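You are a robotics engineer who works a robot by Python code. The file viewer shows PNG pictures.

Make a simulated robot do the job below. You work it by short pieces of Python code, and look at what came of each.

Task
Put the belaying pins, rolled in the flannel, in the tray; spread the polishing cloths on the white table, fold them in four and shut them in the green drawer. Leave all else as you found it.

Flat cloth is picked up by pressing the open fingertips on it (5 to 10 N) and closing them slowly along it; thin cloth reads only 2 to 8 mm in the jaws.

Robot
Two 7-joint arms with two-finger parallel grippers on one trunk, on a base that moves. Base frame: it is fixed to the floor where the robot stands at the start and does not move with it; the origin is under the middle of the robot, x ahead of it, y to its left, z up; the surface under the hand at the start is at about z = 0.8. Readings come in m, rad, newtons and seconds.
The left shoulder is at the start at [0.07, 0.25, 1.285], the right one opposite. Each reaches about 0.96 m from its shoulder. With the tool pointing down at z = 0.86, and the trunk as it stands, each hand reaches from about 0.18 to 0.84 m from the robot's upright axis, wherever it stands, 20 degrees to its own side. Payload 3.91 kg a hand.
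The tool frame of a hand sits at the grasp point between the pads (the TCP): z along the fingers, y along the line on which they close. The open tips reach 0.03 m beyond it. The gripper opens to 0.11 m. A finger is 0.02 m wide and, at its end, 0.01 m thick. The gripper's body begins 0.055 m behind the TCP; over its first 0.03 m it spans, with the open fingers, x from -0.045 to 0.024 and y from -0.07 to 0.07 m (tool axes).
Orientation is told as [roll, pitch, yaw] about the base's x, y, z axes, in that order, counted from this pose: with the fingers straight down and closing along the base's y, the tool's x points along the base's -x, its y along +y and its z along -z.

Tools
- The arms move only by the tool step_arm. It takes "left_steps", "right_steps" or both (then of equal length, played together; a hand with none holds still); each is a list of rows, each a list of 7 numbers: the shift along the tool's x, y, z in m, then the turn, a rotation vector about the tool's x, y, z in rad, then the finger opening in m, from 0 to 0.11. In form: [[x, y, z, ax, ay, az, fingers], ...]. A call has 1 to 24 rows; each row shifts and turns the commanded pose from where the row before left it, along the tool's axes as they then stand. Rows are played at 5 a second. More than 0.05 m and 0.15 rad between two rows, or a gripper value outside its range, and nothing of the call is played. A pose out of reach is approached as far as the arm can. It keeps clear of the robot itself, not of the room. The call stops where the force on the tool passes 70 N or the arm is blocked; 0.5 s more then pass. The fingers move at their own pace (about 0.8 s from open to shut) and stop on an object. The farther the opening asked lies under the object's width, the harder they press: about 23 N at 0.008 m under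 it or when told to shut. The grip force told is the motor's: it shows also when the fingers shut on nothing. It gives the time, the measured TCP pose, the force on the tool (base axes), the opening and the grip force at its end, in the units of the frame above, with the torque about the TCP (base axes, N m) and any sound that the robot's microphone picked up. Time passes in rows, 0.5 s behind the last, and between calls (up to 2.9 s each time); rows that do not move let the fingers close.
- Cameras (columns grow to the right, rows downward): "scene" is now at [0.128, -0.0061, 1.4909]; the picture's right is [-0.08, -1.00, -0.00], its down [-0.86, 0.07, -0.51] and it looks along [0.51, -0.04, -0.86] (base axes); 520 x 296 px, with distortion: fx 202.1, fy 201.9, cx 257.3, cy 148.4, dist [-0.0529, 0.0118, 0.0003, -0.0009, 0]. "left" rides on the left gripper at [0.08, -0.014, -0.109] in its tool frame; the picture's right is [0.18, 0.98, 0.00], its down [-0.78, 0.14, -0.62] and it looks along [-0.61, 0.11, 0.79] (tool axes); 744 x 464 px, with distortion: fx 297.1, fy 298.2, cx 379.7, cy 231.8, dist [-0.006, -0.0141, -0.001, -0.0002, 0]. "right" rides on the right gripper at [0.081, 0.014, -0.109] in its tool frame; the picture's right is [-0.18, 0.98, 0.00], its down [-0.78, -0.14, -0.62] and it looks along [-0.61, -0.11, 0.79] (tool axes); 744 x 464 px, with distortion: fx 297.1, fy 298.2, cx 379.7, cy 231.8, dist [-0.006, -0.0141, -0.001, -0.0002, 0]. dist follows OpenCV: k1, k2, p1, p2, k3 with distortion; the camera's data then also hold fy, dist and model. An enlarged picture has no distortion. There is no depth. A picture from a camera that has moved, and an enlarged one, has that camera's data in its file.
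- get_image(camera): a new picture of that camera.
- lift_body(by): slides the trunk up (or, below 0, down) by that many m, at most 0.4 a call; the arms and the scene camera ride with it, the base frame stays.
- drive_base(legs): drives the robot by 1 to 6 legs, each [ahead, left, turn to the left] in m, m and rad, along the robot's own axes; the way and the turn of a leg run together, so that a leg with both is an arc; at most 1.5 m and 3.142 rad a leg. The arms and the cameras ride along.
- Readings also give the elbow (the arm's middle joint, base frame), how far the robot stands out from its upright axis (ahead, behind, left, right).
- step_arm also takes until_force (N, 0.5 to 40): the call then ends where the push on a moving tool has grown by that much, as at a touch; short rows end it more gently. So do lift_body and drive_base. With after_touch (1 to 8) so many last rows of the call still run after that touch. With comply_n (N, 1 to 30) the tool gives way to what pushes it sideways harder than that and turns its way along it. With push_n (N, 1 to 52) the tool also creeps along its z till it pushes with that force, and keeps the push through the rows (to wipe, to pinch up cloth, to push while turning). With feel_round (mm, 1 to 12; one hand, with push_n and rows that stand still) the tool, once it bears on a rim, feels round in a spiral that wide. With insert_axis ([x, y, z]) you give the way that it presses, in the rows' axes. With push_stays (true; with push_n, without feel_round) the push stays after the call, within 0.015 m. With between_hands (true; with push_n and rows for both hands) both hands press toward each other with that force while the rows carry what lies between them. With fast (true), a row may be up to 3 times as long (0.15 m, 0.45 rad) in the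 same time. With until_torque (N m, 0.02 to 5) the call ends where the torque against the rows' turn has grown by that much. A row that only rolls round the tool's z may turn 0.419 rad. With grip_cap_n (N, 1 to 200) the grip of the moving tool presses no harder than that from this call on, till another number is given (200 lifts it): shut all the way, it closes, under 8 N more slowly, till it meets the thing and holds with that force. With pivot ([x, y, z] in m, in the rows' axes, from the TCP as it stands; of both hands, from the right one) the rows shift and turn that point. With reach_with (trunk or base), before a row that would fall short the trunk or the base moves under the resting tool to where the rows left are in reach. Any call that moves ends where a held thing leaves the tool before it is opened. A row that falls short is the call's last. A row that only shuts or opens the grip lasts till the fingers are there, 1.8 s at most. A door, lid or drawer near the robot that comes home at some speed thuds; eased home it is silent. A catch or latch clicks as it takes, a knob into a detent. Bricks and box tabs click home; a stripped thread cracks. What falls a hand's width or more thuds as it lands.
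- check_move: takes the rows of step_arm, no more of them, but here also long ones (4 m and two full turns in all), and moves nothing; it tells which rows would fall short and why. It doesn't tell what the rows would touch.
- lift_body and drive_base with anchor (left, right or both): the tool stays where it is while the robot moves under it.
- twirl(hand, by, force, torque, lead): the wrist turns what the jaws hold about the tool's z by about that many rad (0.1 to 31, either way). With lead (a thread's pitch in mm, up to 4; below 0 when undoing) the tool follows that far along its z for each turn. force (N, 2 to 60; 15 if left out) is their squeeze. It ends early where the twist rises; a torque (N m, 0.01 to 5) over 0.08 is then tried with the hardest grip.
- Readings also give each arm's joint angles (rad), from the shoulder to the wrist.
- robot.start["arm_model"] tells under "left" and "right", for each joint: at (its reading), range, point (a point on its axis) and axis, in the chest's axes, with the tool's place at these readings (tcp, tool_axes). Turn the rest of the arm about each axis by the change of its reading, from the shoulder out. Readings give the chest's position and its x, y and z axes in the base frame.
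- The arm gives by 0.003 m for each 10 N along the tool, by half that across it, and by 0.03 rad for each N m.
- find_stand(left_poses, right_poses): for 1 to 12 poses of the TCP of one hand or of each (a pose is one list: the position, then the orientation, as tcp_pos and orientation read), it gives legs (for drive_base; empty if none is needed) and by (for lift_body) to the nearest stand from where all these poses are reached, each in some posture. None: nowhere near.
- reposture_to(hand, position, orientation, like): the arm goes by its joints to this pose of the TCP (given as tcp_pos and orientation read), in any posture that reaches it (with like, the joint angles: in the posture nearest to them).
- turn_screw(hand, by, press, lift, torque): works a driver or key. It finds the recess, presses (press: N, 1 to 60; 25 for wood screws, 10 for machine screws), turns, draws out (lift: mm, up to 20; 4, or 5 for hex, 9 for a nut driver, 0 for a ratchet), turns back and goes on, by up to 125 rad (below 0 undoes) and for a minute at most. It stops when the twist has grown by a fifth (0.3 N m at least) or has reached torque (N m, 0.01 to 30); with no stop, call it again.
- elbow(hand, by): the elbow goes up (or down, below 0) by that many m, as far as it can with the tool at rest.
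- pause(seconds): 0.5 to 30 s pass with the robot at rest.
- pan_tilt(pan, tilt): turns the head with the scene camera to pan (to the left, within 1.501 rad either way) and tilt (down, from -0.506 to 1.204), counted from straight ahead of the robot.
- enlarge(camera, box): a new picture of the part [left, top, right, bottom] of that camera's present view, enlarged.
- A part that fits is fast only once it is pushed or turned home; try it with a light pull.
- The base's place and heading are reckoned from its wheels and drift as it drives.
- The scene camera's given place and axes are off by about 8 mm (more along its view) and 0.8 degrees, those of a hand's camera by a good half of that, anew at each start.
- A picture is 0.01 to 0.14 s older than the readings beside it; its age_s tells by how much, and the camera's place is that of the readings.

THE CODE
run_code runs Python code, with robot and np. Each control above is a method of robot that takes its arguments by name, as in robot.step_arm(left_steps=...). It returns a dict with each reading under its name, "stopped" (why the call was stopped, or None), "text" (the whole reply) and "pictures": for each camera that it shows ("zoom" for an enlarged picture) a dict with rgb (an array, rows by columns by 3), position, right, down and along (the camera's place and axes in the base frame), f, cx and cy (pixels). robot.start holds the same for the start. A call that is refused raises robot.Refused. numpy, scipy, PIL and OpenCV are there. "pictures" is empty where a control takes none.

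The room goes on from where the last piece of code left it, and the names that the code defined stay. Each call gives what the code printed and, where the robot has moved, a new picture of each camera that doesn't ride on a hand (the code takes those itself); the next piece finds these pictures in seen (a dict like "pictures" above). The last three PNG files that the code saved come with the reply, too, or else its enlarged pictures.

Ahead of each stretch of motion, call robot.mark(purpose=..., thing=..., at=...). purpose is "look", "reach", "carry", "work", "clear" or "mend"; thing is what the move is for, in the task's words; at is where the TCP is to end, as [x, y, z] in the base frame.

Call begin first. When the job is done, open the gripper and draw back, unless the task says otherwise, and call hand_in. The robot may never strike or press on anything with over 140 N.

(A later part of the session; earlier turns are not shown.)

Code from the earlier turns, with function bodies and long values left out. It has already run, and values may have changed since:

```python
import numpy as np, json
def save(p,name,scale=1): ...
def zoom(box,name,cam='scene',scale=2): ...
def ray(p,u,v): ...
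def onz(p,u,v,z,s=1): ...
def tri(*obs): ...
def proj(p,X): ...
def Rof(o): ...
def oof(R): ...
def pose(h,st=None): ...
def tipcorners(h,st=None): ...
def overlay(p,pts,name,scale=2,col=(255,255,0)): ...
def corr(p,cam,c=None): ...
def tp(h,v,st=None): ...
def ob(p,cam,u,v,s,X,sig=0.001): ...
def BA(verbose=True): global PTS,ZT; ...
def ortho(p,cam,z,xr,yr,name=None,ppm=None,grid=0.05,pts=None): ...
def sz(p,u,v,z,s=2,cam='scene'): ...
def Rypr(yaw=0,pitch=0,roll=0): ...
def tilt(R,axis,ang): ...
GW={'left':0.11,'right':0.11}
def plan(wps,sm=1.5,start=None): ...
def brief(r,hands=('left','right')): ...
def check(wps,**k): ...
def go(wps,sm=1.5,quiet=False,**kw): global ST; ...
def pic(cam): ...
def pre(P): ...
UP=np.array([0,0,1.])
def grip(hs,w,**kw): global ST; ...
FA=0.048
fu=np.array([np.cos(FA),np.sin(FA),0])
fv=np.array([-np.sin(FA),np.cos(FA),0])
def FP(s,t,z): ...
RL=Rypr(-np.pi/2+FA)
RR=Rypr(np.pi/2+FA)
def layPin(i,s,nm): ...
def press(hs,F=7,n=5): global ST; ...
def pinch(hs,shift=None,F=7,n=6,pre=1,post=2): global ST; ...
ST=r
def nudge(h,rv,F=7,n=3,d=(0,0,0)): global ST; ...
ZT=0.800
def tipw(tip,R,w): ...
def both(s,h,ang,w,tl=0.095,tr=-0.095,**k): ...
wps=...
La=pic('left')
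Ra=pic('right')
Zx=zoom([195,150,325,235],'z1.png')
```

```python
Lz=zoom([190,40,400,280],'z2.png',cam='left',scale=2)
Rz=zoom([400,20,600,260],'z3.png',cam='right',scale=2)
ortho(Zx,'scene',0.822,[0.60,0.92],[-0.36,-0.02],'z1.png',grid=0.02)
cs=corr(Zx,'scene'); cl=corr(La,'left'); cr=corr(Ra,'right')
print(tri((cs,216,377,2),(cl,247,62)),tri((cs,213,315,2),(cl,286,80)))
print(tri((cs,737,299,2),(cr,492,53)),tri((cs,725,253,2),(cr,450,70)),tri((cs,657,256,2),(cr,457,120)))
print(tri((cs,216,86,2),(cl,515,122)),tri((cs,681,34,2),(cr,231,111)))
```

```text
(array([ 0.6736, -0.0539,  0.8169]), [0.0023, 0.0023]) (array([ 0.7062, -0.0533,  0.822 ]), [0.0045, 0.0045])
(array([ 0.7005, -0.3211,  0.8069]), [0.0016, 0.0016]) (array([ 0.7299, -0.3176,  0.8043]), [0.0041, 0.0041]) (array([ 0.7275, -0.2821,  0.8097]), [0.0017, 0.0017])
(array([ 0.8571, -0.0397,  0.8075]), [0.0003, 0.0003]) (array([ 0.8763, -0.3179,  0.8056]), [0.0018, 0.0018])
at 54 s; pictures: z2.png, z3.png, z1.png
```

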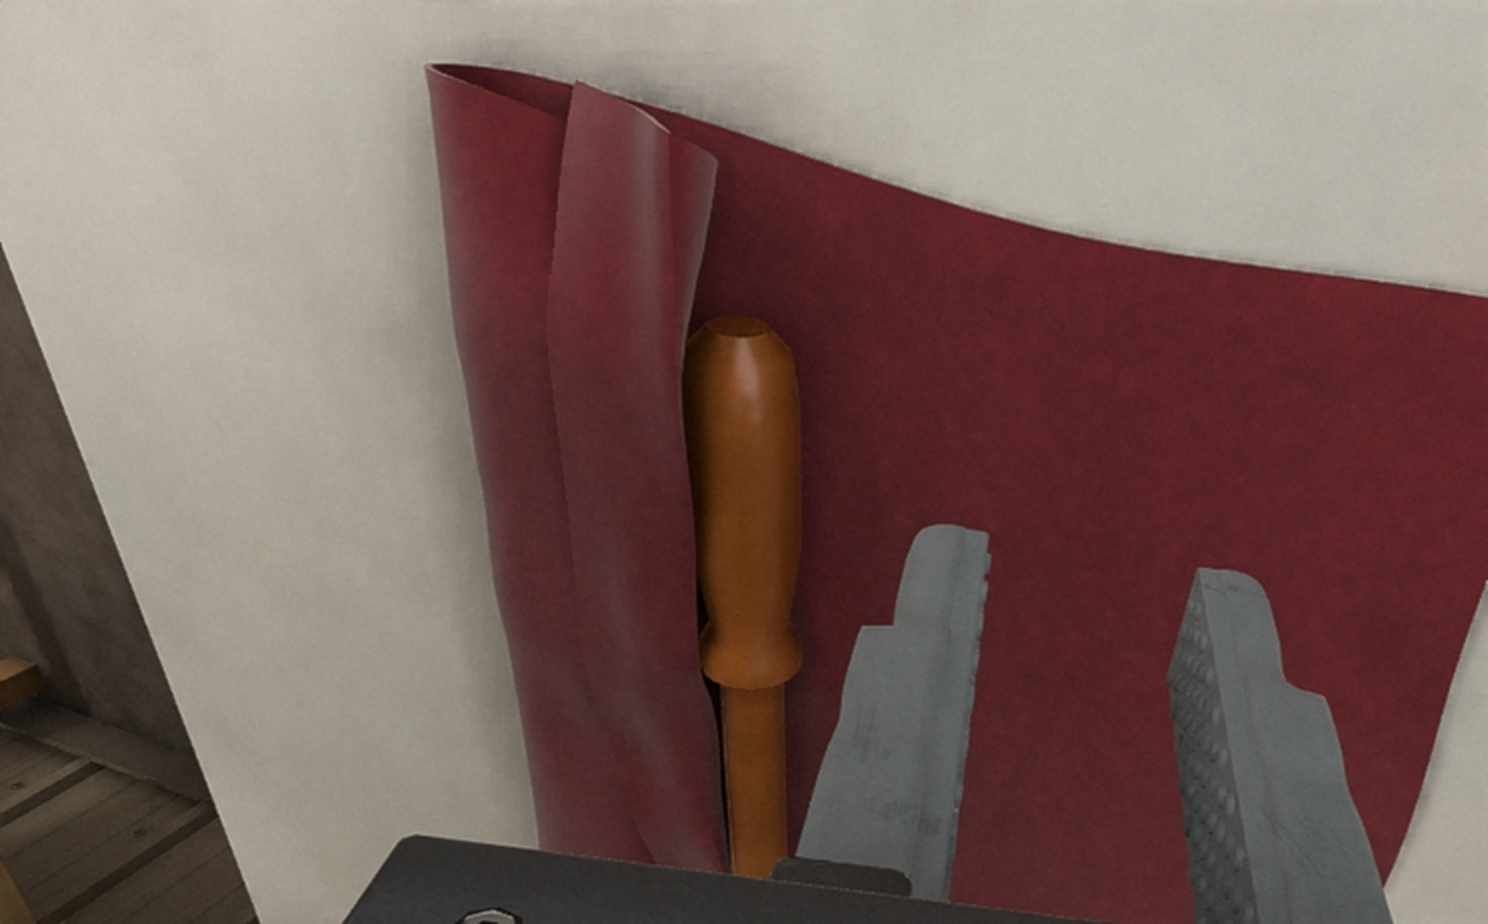

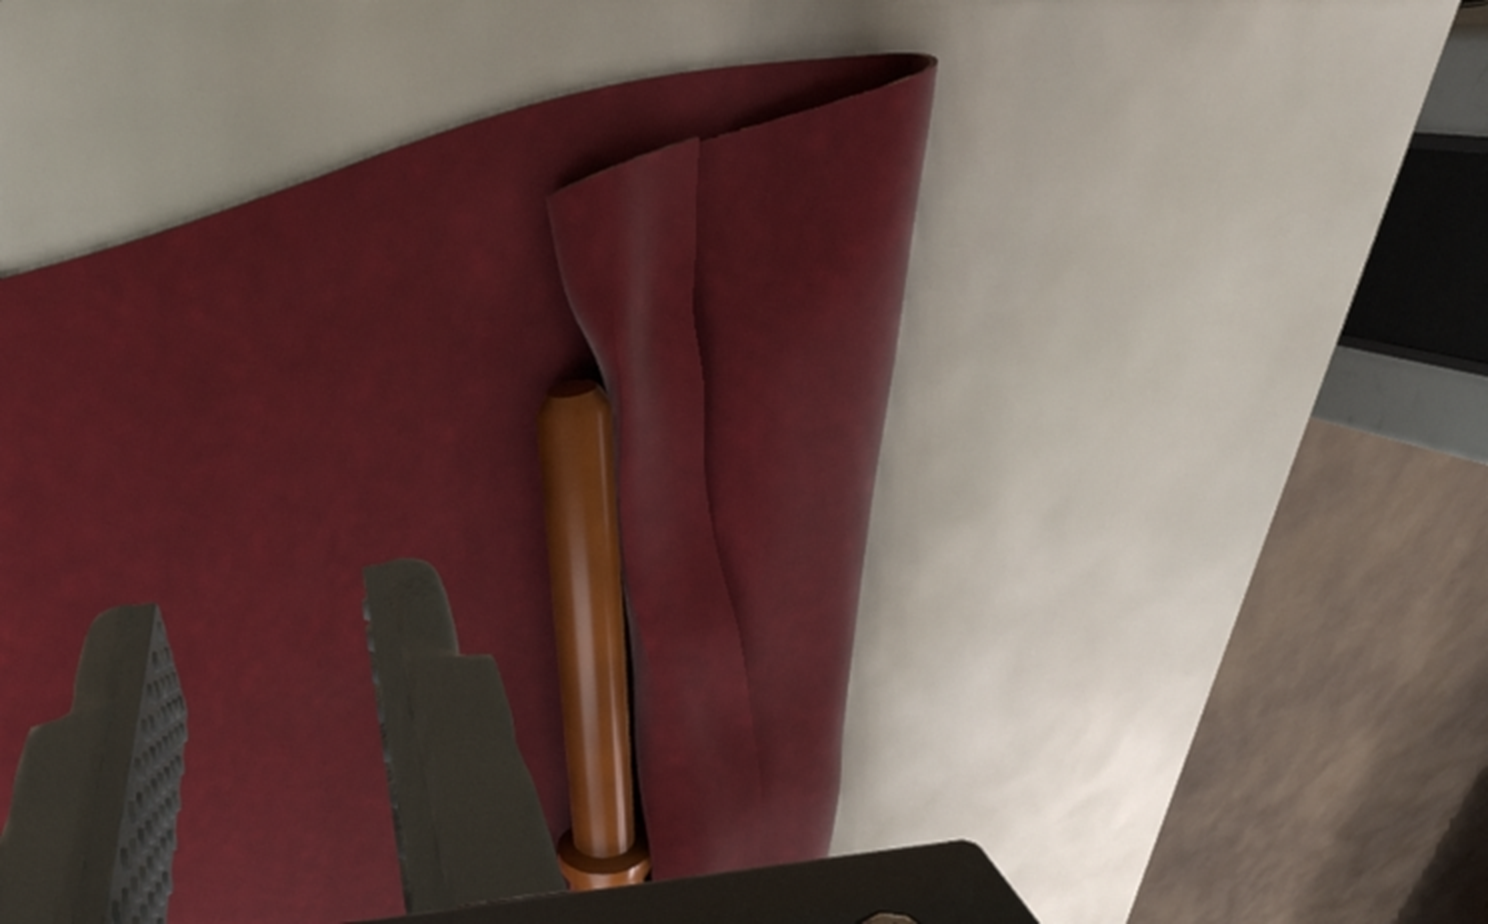

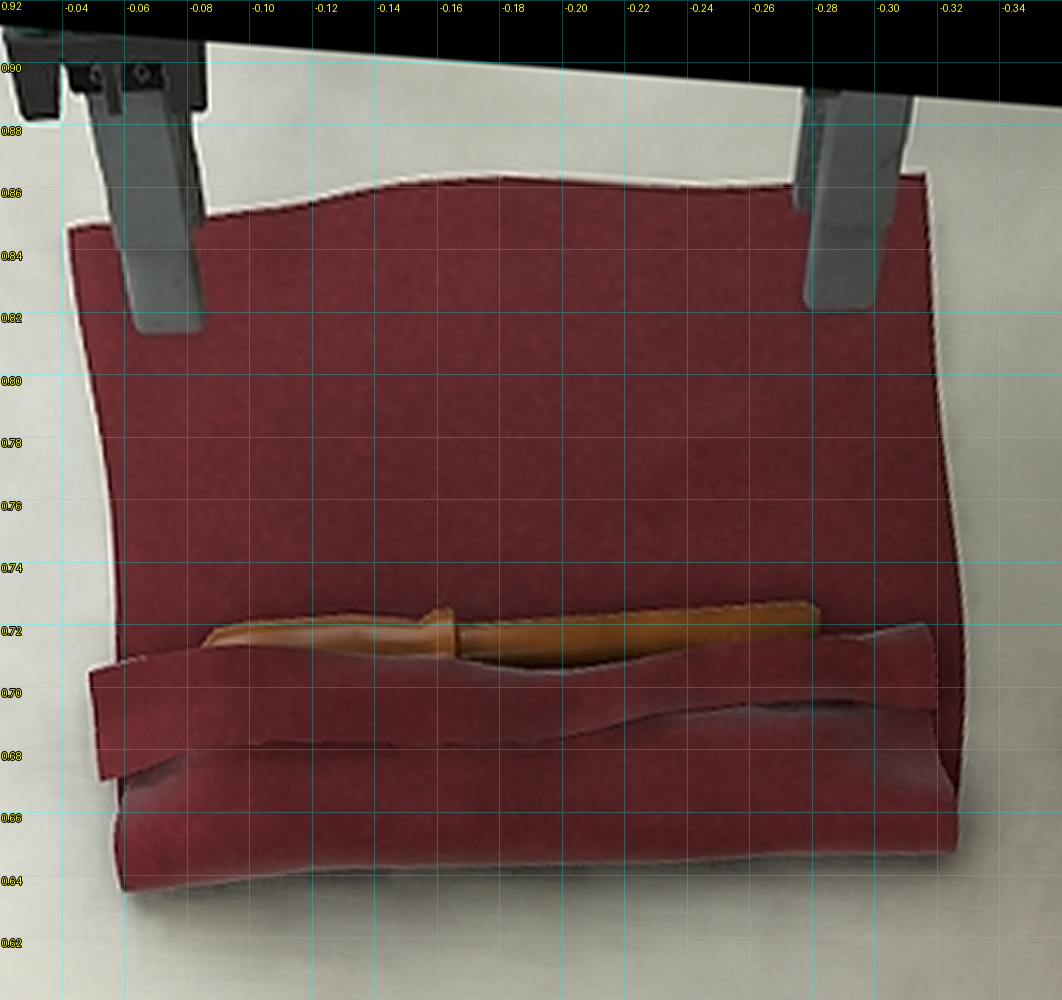

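```python
tl,tr=0.068,-0.075
sl,sr=0.152,0.153
robot.mark(purpose="reach",thing="the flannel's hem",at=FP(sl,tl,0.862).tolist())
wps=[dict(left=tipw(FP(sl,tl,0.855),RL,0.0),right=tipw(FP(sr,tr,0.85),RR,0.0),v=0.035),dict(left=tipw(FP(sl,tl,0.837),RL,0.0),right=tipw(FP(sr,tr,0.83),RR,0.0),v=0.012)]
check(wps); go(wps)
r=press(['left','right'],F=1.5,n=5)
La=pic('left'); save(La,'l.png',1); Ra=pic('right'); save(Ra,'r.png',1)
```

```text
rows 7
every row is in reach
rows 7
L [ 0.6918 -0.1192  0.8669] o [ 0.    -0.005 -1.52 ] F [0.2, 0.0, 0.4] w 0.0 g 17.9
R [ 0.6999 -0.2611  0.8601] o [ 0.    -0.004  1.614] F [0.4, -0.6, 0.1] w 0.0 g 18.1
["left joints allow a turn about the tool's z of: [2.967, -3.665]", "right joints allow a turn about the tool's z of: [3.84, -2.967]"]
L [ 0.6926 -0.1189  0.865 ] o [-0.002 -0.005 -1.52 ] F [0.3, -0.2, 0.1] w 0.0 g 17.6
R [ 0.6998 -0.2611  0.858 ] o [ 0.    -0.004  1.614] F [0.6, -0.1, 0.1] w 0.0 g 18.4
["left joints allow a turn about the tool's z of: [2.967, -3.665]", "right joints allow a turn about the tool's z of: [3.84, -2.967]"]
at 57 s; pictures: scene, l.png, r.png
```

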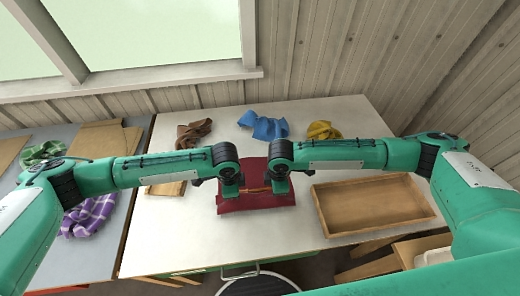

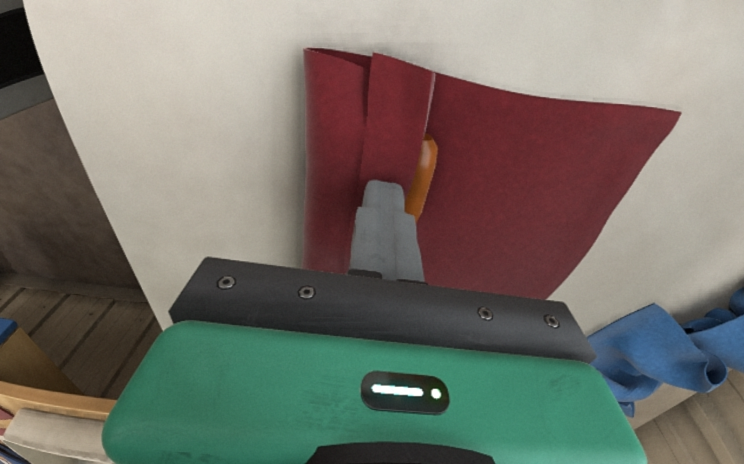

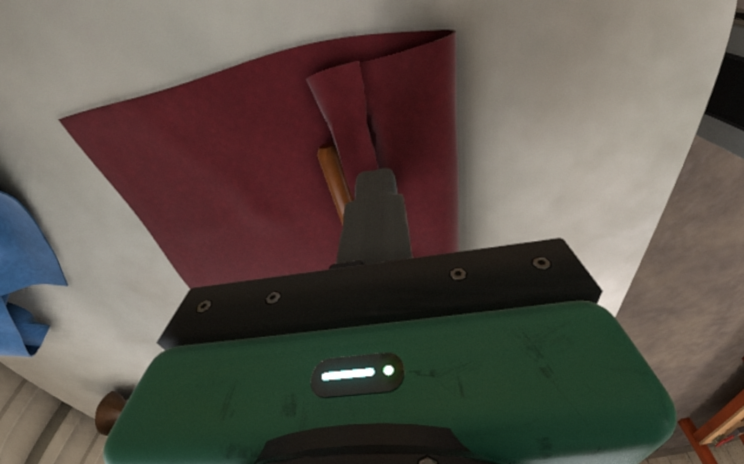

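```python
r=press(['left','right'],F=2.5,n=8)
```

```text
L [ 0.6928 -0.1186  0.8579] o [-0.002 -0.005 -1.52 ] F [0.0, 0.0, 0.4] w 0.0 g 18.0
R [ 0.7007 -0.2614  0.8517] o [ 0.    -0.004  1.614] F [0.3, 0.3, -0.1] w 0.0 g 18.2
["left joints allow a turn about the tool's z of: [2.967, -3.84]", "right joints allow a turn about the tool's z of: [3.84, -2.967]"]
at 59 s; pictures: scene
```

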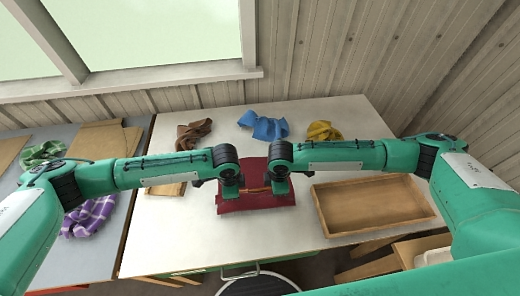

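```python
r=press(['left','right'],F=2.5,n=6)
La=pic('left'); save(La,'l.png',1); Ra=pic('right'); save(Ra,'r.png',1)
```

```text
L [ 0.6927 -0.119   0.8569] o [ 0.    -0.005 -1.522] F [0.2, -0.7, 3.1] w 0.0 g 18.3
R [ 0.7004 -0.2606  0.8486] o [ 0.    -0.005  1.614] F [0.4, 0.0, 2.3] w 0.0 g 17.9
["left joints allow a turn about the tool's z of: [2.967, -3.84]", "right joints allow a turn about the tool's z of: [4.014, -2.967]"]
at 61 s; pictures: scene, l.png, r.png
```

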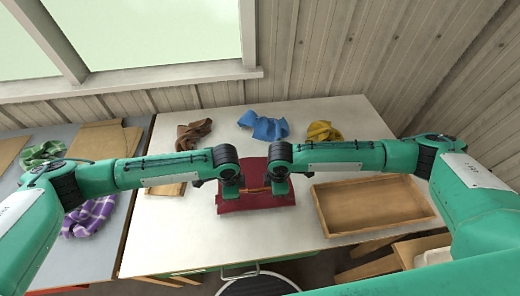

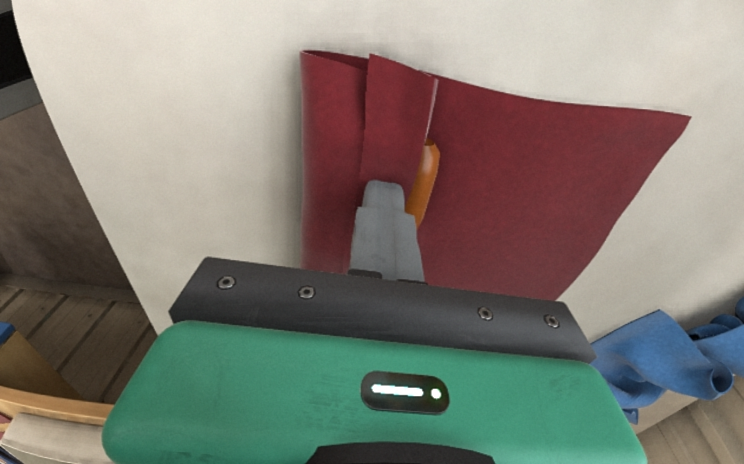

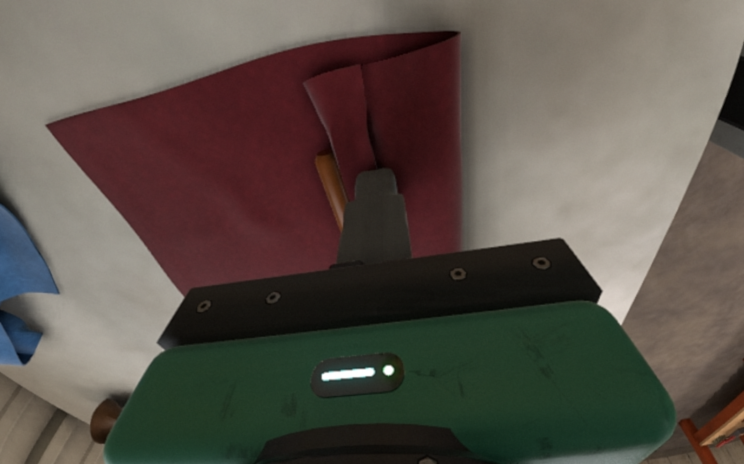

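```python
def slide(d,F,n,post=0):
    global ST
    rows={}
    for h,dd in d.items():
        _,R=pose(h); a=R.T@np.array(dd,float)/n
        rows[h+'_steps']=[[*map(float,a),0,0,0,GW[h]]]*n+[[0,0,0,0,0,0,GW[h]]]*post
    r=robot.step_arm(**rows,push_n=F); ST=r; brief(r,list(d)); return r
robot.mark(purpose="work",thing="the flannel",at=(pose('left')[0]+fu*0.036).tolist())
r=slide({'left':fu*0.036+UP*0.0004,'right':fu*0.036+UP*0.0004},1.2,8)
La=pic('left'); save(La,'l.png',1); Ra=pic('right'); save(Ra,'r.png',1)
Zx=zoom([195,150,325,235],'z1.png')
```

```text
L [ 0.728  -0.1173  0.8572] o [ 0.005 -0.005 -1.522] F [0.2, 0.2, 1.2] w 0.0 g 17.7
R [ 0.736  -0.2587  0.8478] o [ 0.    -0.005  1.614] F [0.1, -0.5, 3.2] w 0.0 g 17.9
["left joints allow a turn about the tool's z of: [2.967, -4.014]", "right joints allow a turn about the tool's z of: [4.363, -2.793]"]
at 63 s; pictures: scene, l.png, r.png, z1.png
```

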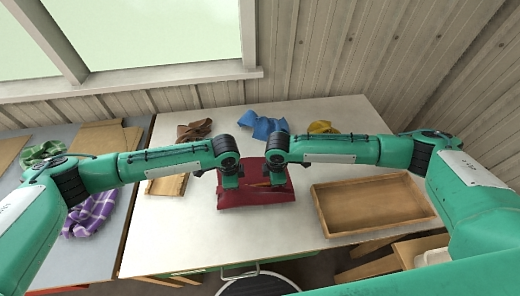

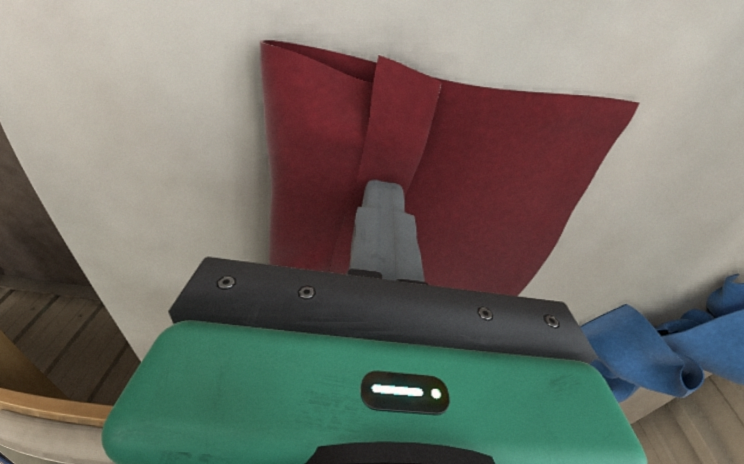

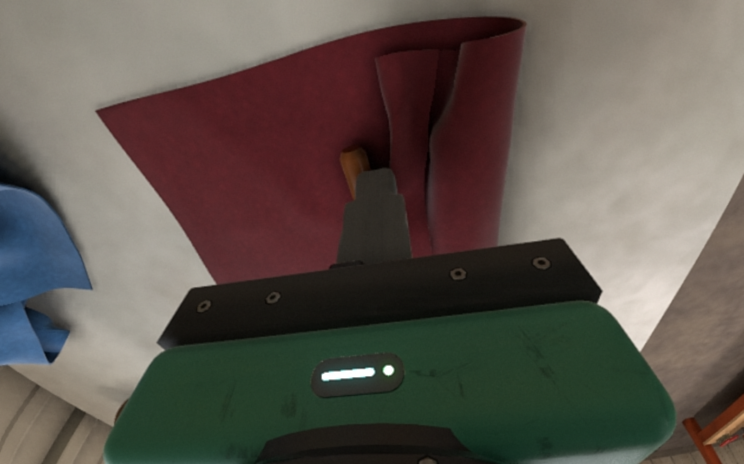

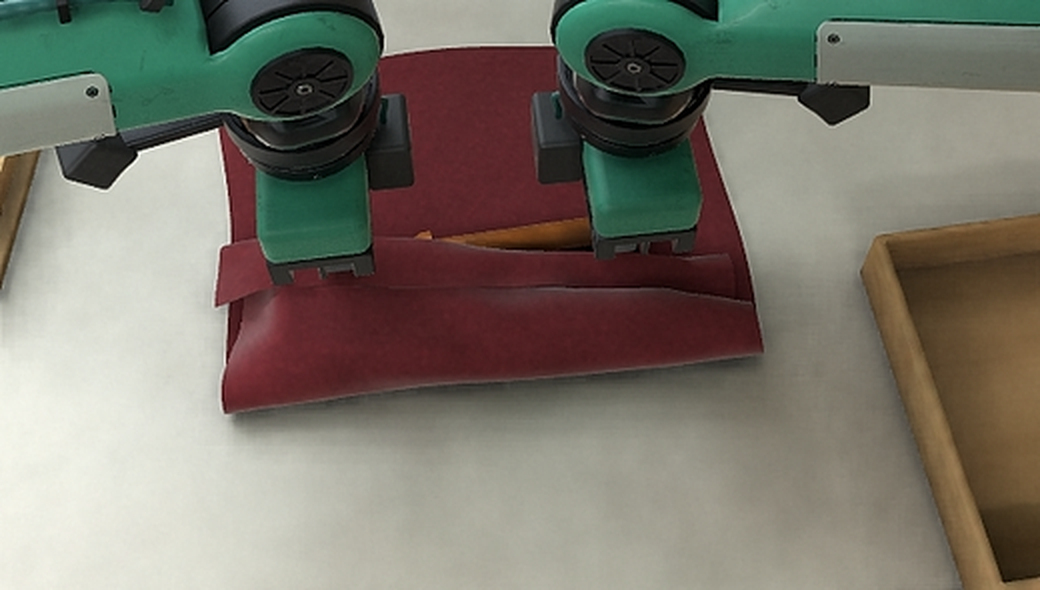

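```python
RY=Rypr(FA)
pl,_=pose('left'); pr,_=pose('right')
robot.mark(purpose="reach",thing="the flannel's far edge",at=FP(0.32,0.09,0.89).tolist())
wps=[dict(left=(pl+UP*0.03,RL,0.0),right=(pr+UP*0.035,RR,0.0),v=0.02),
     dict(left=(FP(0.23,0.095,0.90),Rypr(-1.2),0.01),right=(FP(0.23,-0.095,0.90),Rypr(1.3),0.01)),
     dict(left=(FP(0.32,0.095,0.89),RY,0.03),right=(FP(0.32,-0.095,0.89),RY,0.03))]
check(wps); go(wps)
La=pic('left'); save(La,'l.png',1); Ra=pic('right'); save(Ra,'r.png',1)
Zx=zoom([195,140,325,225],'z1.png'); ortho(Zx,'scene',0.802,[0.62,0.94],[-0.36,-0.0],'z1.png',grid=0.02)
```

```text
rows 15
every row is in reach
rows 15
L [ 0.8596 -0.0833  0.8889] o [-0.002  0.005  0.047] F [0.2, -0.3, 0.1] w 0.0296 g 0.1
R [ 0.8689 -0.2738  0.8895] o [-0.003  0.     0.049] F [0.4, -0.2, 0.2] w 0.03 g 0.1
["left joints allow a turn about the tool's z of: [4.014, -2.618]", "right joints allow a turn about the tool's z of: [2.793, -4.014]"]
at 67 s; pictures: scene, l.png, r.png, z1.png
```

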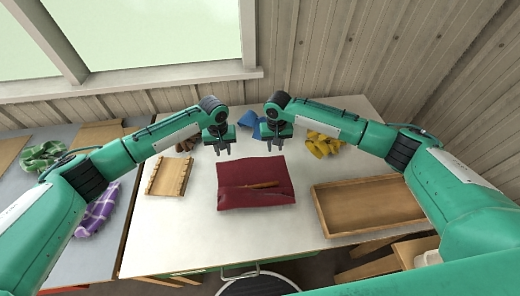

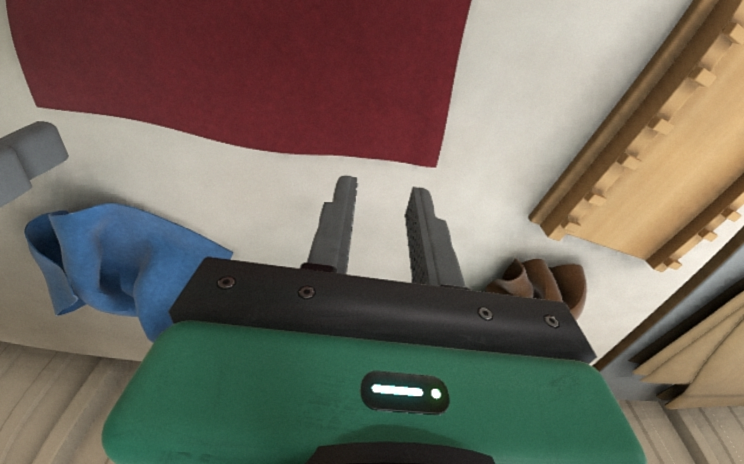

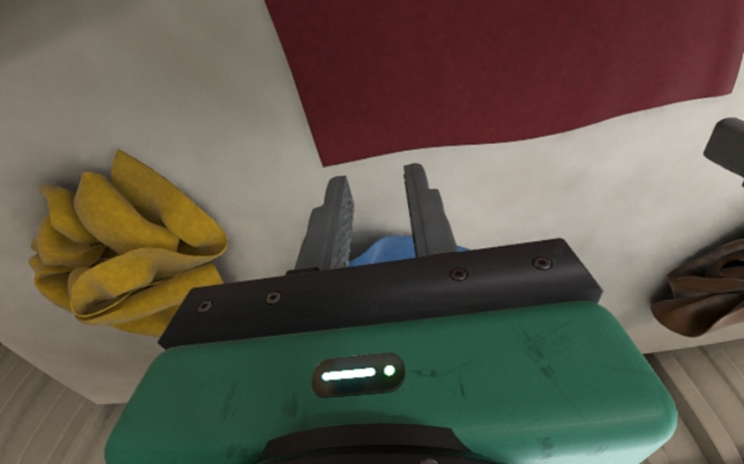

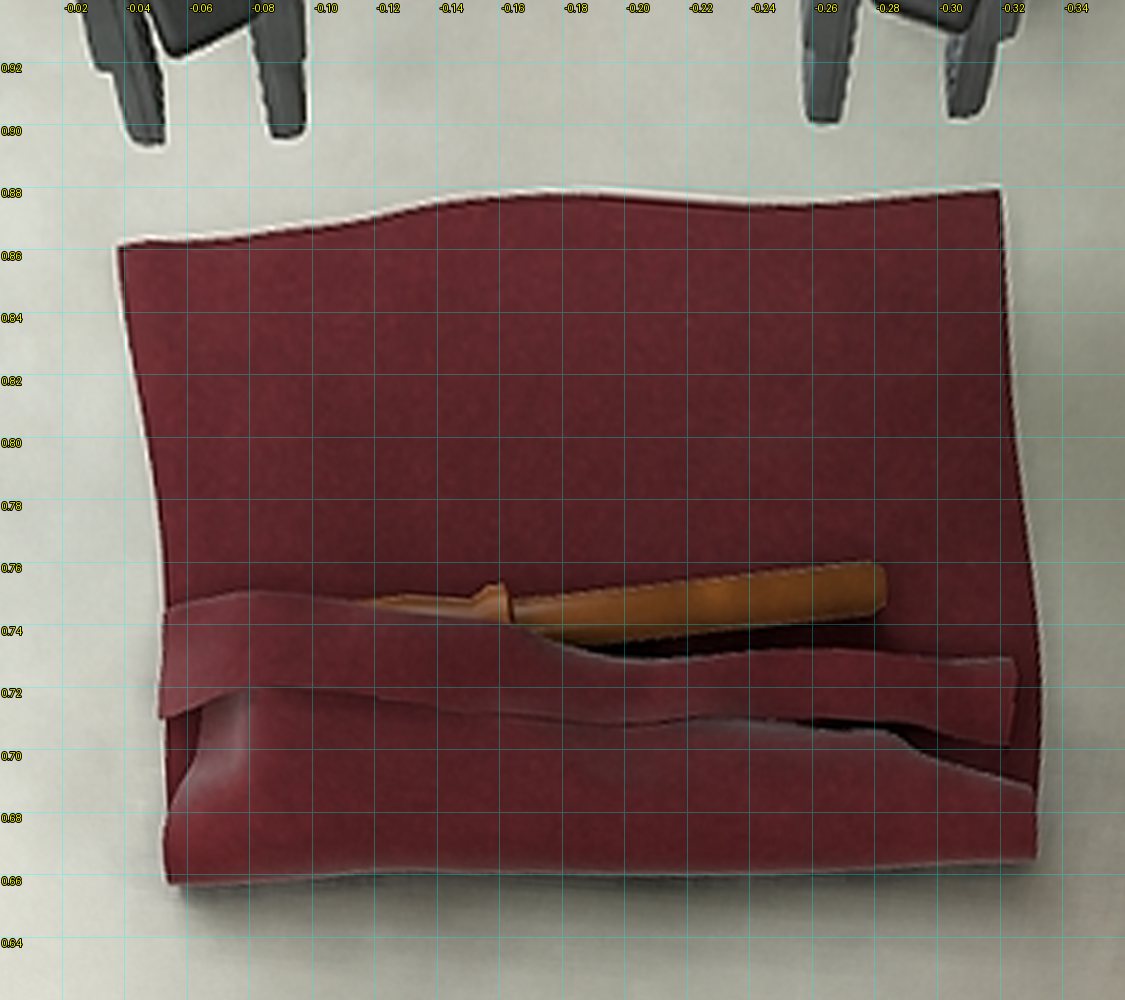

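```python
TARE={}
def tare(hs):
    for h in hs: TARE[h]=(np.array(ST[h+'_wrist_force']),np.array(ST[h+'_moment']))
def bear(h):
    p,R=pose(h); F=np.array(ST[h+'_wrist_force'])-TARE[h][0]; M=np.array(ST[h+'_moment'])-TARE[h][1]
    Ft=R.T@F; Mt=R.T@M
    # Mx = ry*Fz - rz*Fy
    ry=(Mt[0]+0.03*Ft[1])/Ft[2] if abs(Ft[2])>1 else np.nan
    return ry,Ft
def level(hs,F=8,maxit=3,tol=0.5):
    global ST
    for it in range(maxit+1):
        rows={};bad=False
        for h in hs:
            ry,Ft=bear(h); half=GW[h]/2+0.004; print(h,'bear',round(ry/half,2),Ft)
            a=0.
            if np.isnan(ry) or -Ft[2]<F*0.55: bad=True
            elif abs(ry/half)>tol: a=-np.sign(ry)*(0.011 if abs(ry/half)>0.8 else 0.005); bad=True
            rows[h+'_steps']=[[0,0,0,float(a),0,0,GW[h]]]+[[0,0,0,0,0,0,GW[h]]]*2
        if not bad or it==maxit: return not bad
        ST=robot.step_arm(**rows,push_n=F)
PL=np.array([0.8585,-0.085,0.837]); PR=np.array([0.8695,-0.272,0.837])
robot.mark(purpose="reach",thing="the flannel's far edge",at=PL.tolist())
go([dict(left=(PL,RY,0.03),right=(PR,RY,0.03),v=0.02)])
tare(['left','right'])
press(['left','right'],F=8,n=4)
print(level(['left','right'])); brief(ST)
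La=pic('left'); save(La,'l.png',1); Ra=pic('right'); save(Ra,'r.png',1)
```

```text
rows 5
L [ 0.8588 -0.0853  0.8371] o [-0.002 -0.002  0.046] F [0.1, -0.2, 0.4] w 0.0296 g 0.1
R [ 0.8688 -0.2713  0.8359] o [-0.004  0.     0.051] F [0.2, -0.1, 0.1] w 0.03 g 0.0
["left joints allow a turn about the tool's z of: [4.014, -2.618]", "right joints allow a turn about the tool's z of: [2.793, -4.014]"]
L [ 0.8582 -0.0854  0.8302] o [-0.002 -0.004  0.046] F [-1.4, 1.7, 9.3] w 0.0296 g 0.5
R [ 0.8688 -0.2718  0.8331] o [ 0.    -0.003  0.051] F [0.2, -1.0, 8.2] w 0.03 g 0.0
["left joints allow a turn about the tool's z of: [4.014, -2.618]", "right joints allow a turn about the tool's z of: [2.793, -4.014]"]
left bear 0.15 [ 1.3754  1.9492 -8.9095]
right bear 0.97 [ 0.0216 -0.8988 -8.1001]
left bear 0.17 [ 0.5819  0.1125 -6.6014]
right bear -0.45 [ 1.855  -0.6242 -8.303 ]
True
L [ 0.8583 -0.0854  0.8302] o [-0.002 -0.002  0.043] F [-0.5, -0.1, 7.0] w 0.0296 g 0.1
R [ 0.8691 -0.2721  0.833 ] o [0.01  0.002 0.051] F [-1.6, -0.9, 8.4] w 0.03 g 0.1
["left joints allow a turn about the tool's z of: [4.014, -2.618]", "right joints allow a turn about the tool's z of: [2.793, -4.014]"]
at 70 s; pictures: scene, l.png, r.png
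```

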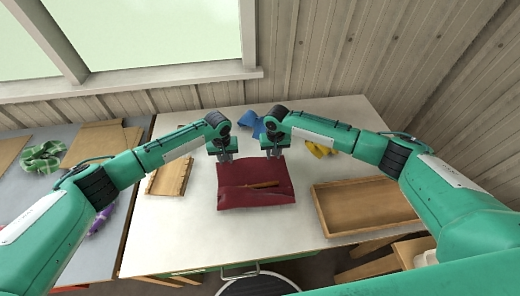

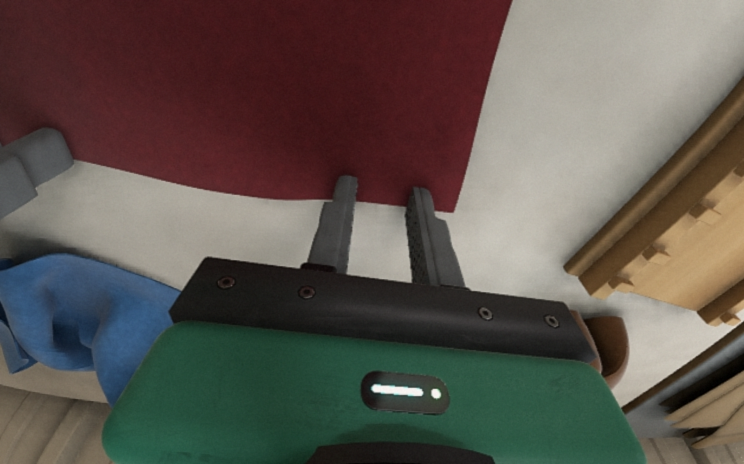

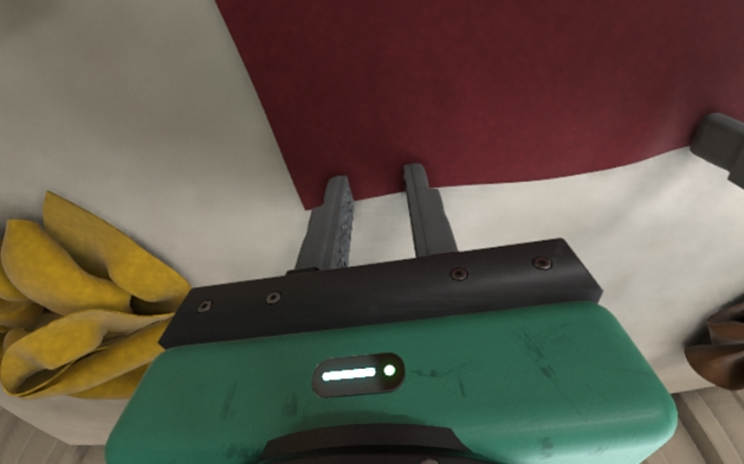

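```python
robot.mark(purpose="work",thing="the flannel",at=(PL-fv*0.012).tolist())
r=pinch(['left','right'],shift={'left':-fv*0.012,'right':fv*0.012},F=8,pre=0)
La=pic('left'); save(La,'l.png',1); Ra=pic('right'); save(Ra,'r.png',1)
Zx=zoom([195,140,325,225],'z1.png')
```

```text
L [ 0.8594 -0.097   0.8303] o [0.    0.    0.051] F [0.1, 1.1, 6.5] w 0.0036 g 2.9
R [ 0.869  -0.2598  0.8332] o [ 0.005 -0.002  0.049] F [-1.3, -1.9, 7.3] w 0.0 g 18.2
["left joints allow a turn about the tool's z of: [4.014, -2.618]", "right joints allow a turn about the tool's z of: [2.793, -4.014]"]
at 72 s; pictures: scene, l.png, r.png, z1.png
```

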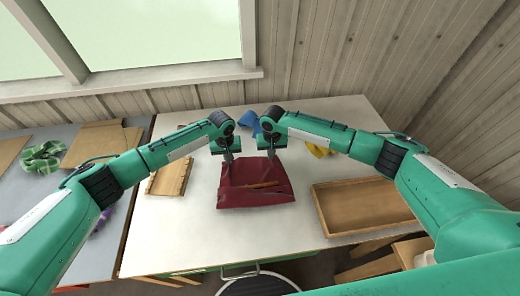

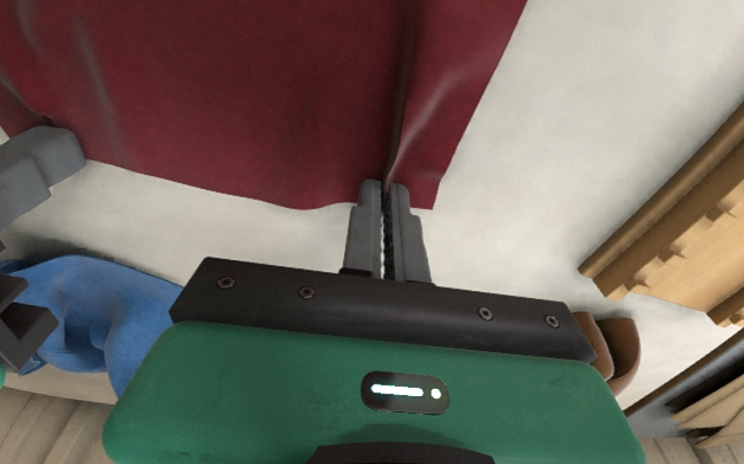

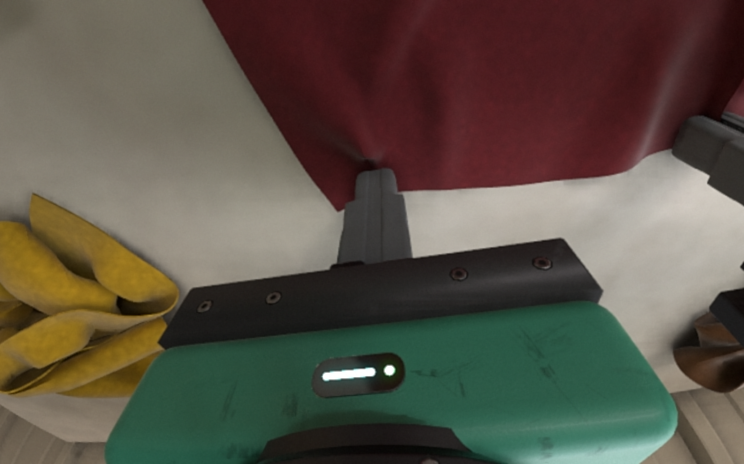

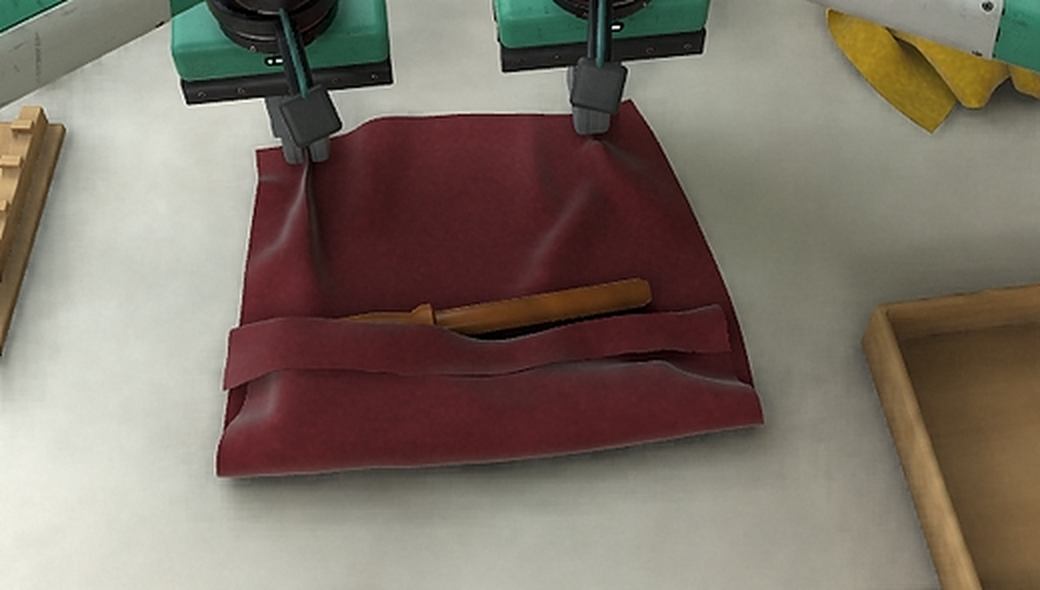

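```python
robot.mark(purpose="mend",thing="the flannel's far edge",at=[0.867,-0.268,0.833])
p,R=pose('right')
go([dict(right=(p+UP*0.008,R,0.0),n=1.5),dict(right=([0.8665,-0.268,0.842],R,0.044),n=3),dict(right=([0.8665,-0.268,0.838],R,0.044),n=1)],sm=1)
brief(ST); tare(['right'])
La=pic('left'); Lz=zoom([300,120,480,260],'l.png',cam='left',scale=1); Ra=pic('right'); save(Ra,'r.png',1)
```

```text
rows 7
R [ 0.8657 -0.2682  0.8346] o [0.014 0.    0.049] F [-0.1, -0.2, -0.1] w 0.0441 g 0.0
["right joints allow a turn about the tool's z of: [2.793, -4.014]"]
L [ 0.8595 -0.0971  0.8303] o [0.    0.    0.051] F [-0.5, 1.3, 7.3] w 0.0036 g 2.7
R [ 0.8657 -0.2682  0.8346] o [0.014 0.    0.049] F [-0.1, -0.2, -0.1] w 0.0441 g 0.0
["right joints allow a turn about the tool's z of: [2.793, -4.014]"]
at 74 s; pictures: scene, l.png, r.png
```

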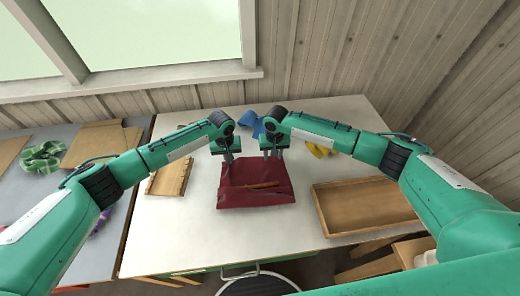

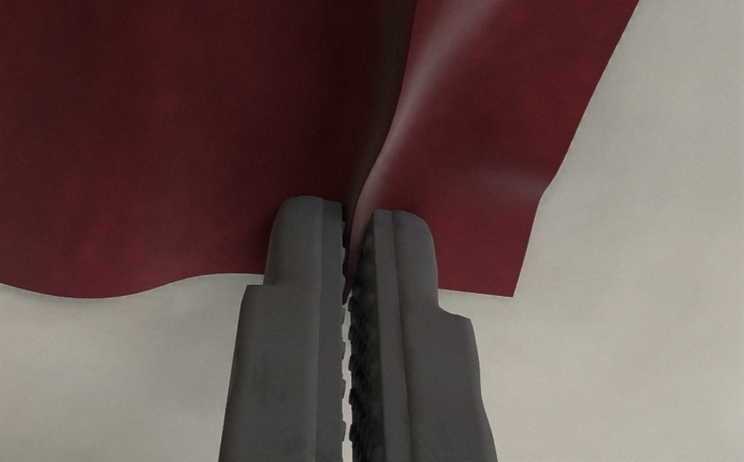

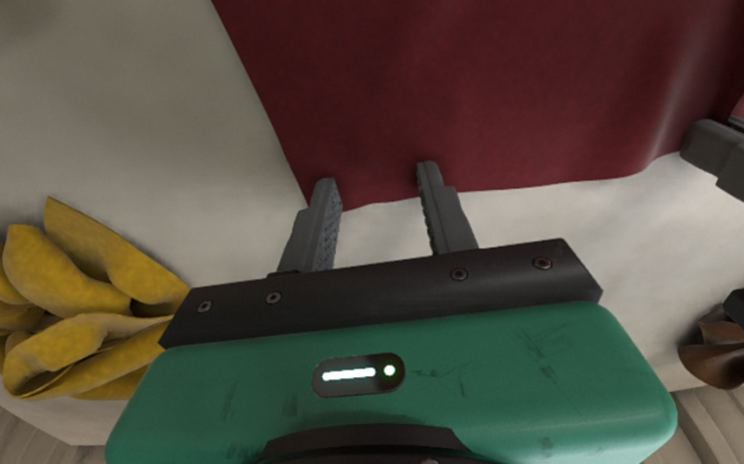

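```python
press('right',F=8,n=3)
print(level(['right']))
robot.mark(purpose="work",thing="the flannel",at=[0.866,-0.258,0.833])
r=pinch('right',shift=fv*0.010,F=8,pre=0,n=7)
grip('left',0.0)
La=pic('left'); save(La,'l.png',1); Ra=pic('right'); save(Ra,'r.png',1)
Zx=zoom([195,140,325,225],'z1.png')
```

```text
R [ 0.8656 -0.2679  0.8333] o [ 0.009 -0.002  0.049] F [-1.5, -0.8, 9.9] w 0.0441 g 0.0
["right joints allow a turn about the tool's z of: [2.793, -4.014]"]
right bear -0.63 [  1.4077  -0.4407 -10.0072]
right bear -0.4 [ 1.6173 -0.7624 -8.3104]
True
R [ 0.8657 -0.2586  0.8331] o [0.006 0.    0.049] F [0.0, -2.0, 8.1] w 0.008 g 21.6
["right joints allow a turn about the tool's z of: [2.793, -4.014]"]
L [ 0.8594 -0.0974  0.8303] o [0.    0.    0.051] F [0.5, 0.5, 6.4] w 0.0021 g 22.7
["left joints allow a turn about the tool's z of: [4.014, -2.618]"]
at 78 s; pictures: scene, l.png, r.png, z1.png
```

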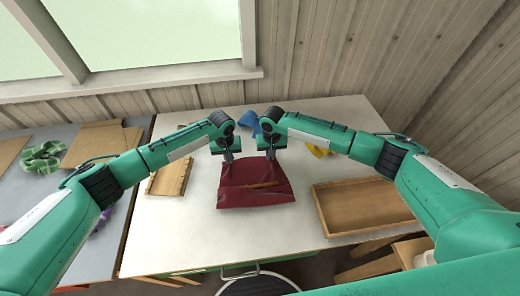

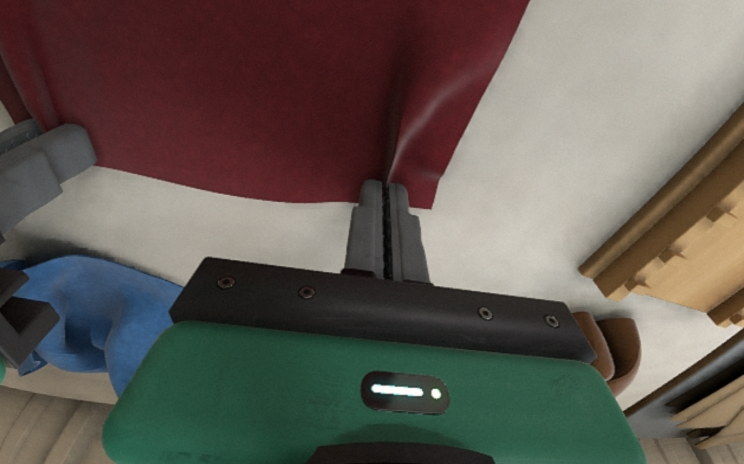

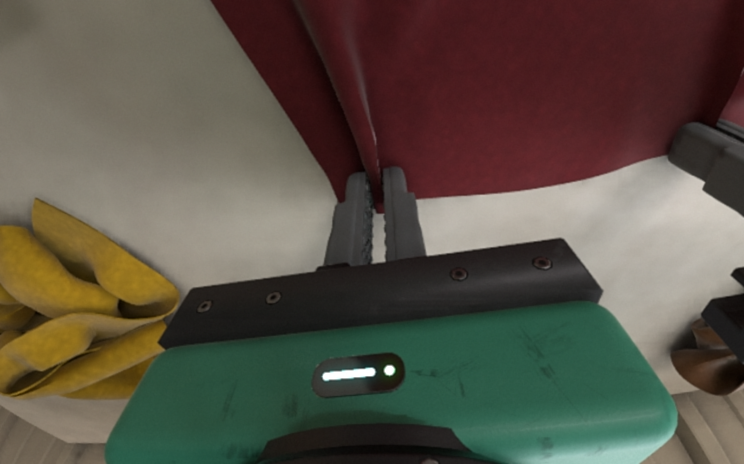

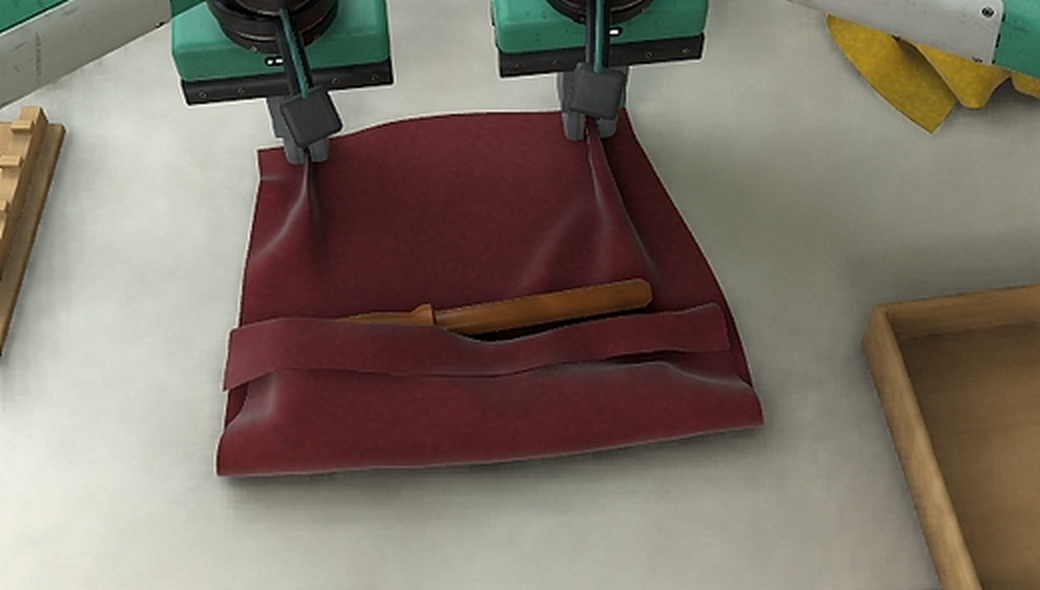

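```python
_pose0=pose
def cpose(h):
    p,R=_pose0(h); F=np.array(ST[h+'_wrist_force'])
    if F[2]>2.5: p=p-UP*F[2]*0.00042
    return p,R
import types
_plan0=plan
def plan(wps,sm=1.5,start=None):
    return _plan0(wps,sm=sm,start=start or {h:(*cpose(h),GW[h]) for h in('left','right')})
def arc2(x,h,ang,w=0,dxr=0.008,yl=-0.100,yr=-0.264,**k):
    R=tilt(RY,fv,-ang)
    return dict(left=tipw([x,yl,ZT+h],R,w),right=tipw([x+dxr,yr,ZT+h],R,w),**k)
wps=[arc2(0.852,0.025,0.0,yl=-0.098,yr=-0.26,v=0.015),arc2(0.825,0.066,0.1,yr=-0.263,v=0.025),arc2(0.782,0.095,0.25,yl=-0.103,yr=-0.266,v=0.025),arc2(0.735,0.098,0.4,yl=-0.106,yr=-0.27,v=0.025),
     arc2(0.688,0.072,0.55,yl=-0.108,yr=-0.273,dxr=0.004,v=0.02),arc2(0.652,0.038,0.65,yl=-0.11,yr=-0.276,dxr=-0.002,v=0.015),arc2(0.63,0.018,0.68,yl=-0.11,yr=-0.277,dxr=-0.008,v=0.01)]
check(wps)
robot.mark(purpose="work",thing="the flannel",at=wps[-1]['left'][0].tolist())
go(wps)
La=pic('left'); save(La,'l.png',1); Ra=pic('right'); save(Ra,'r.png',1)
Zx=zoom([195,160,325,245],'z1.png')
```

```text
rows 21
every row is in reach
rows 21
L [ 0.6111 -0.1102  0.8404] o [ 0.002 -0.681  0.043] F [0.5, -0.7, 0.2] w 0.0021 g 23.2
R [ 0.6023 -0.2779  0.8415] o [ 0.003 -0.675  0.047] F [0.6, -0.3, 0.6] w 0.0076 g 21.5
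["left joints allow a turn about the tool's z of: [5.585, -2.618]", "right joints allow a turn about the tool's z of: [2.793, -5.411]"]
at 82 s; pictures: scene, l.png, r.png, z1.png
```

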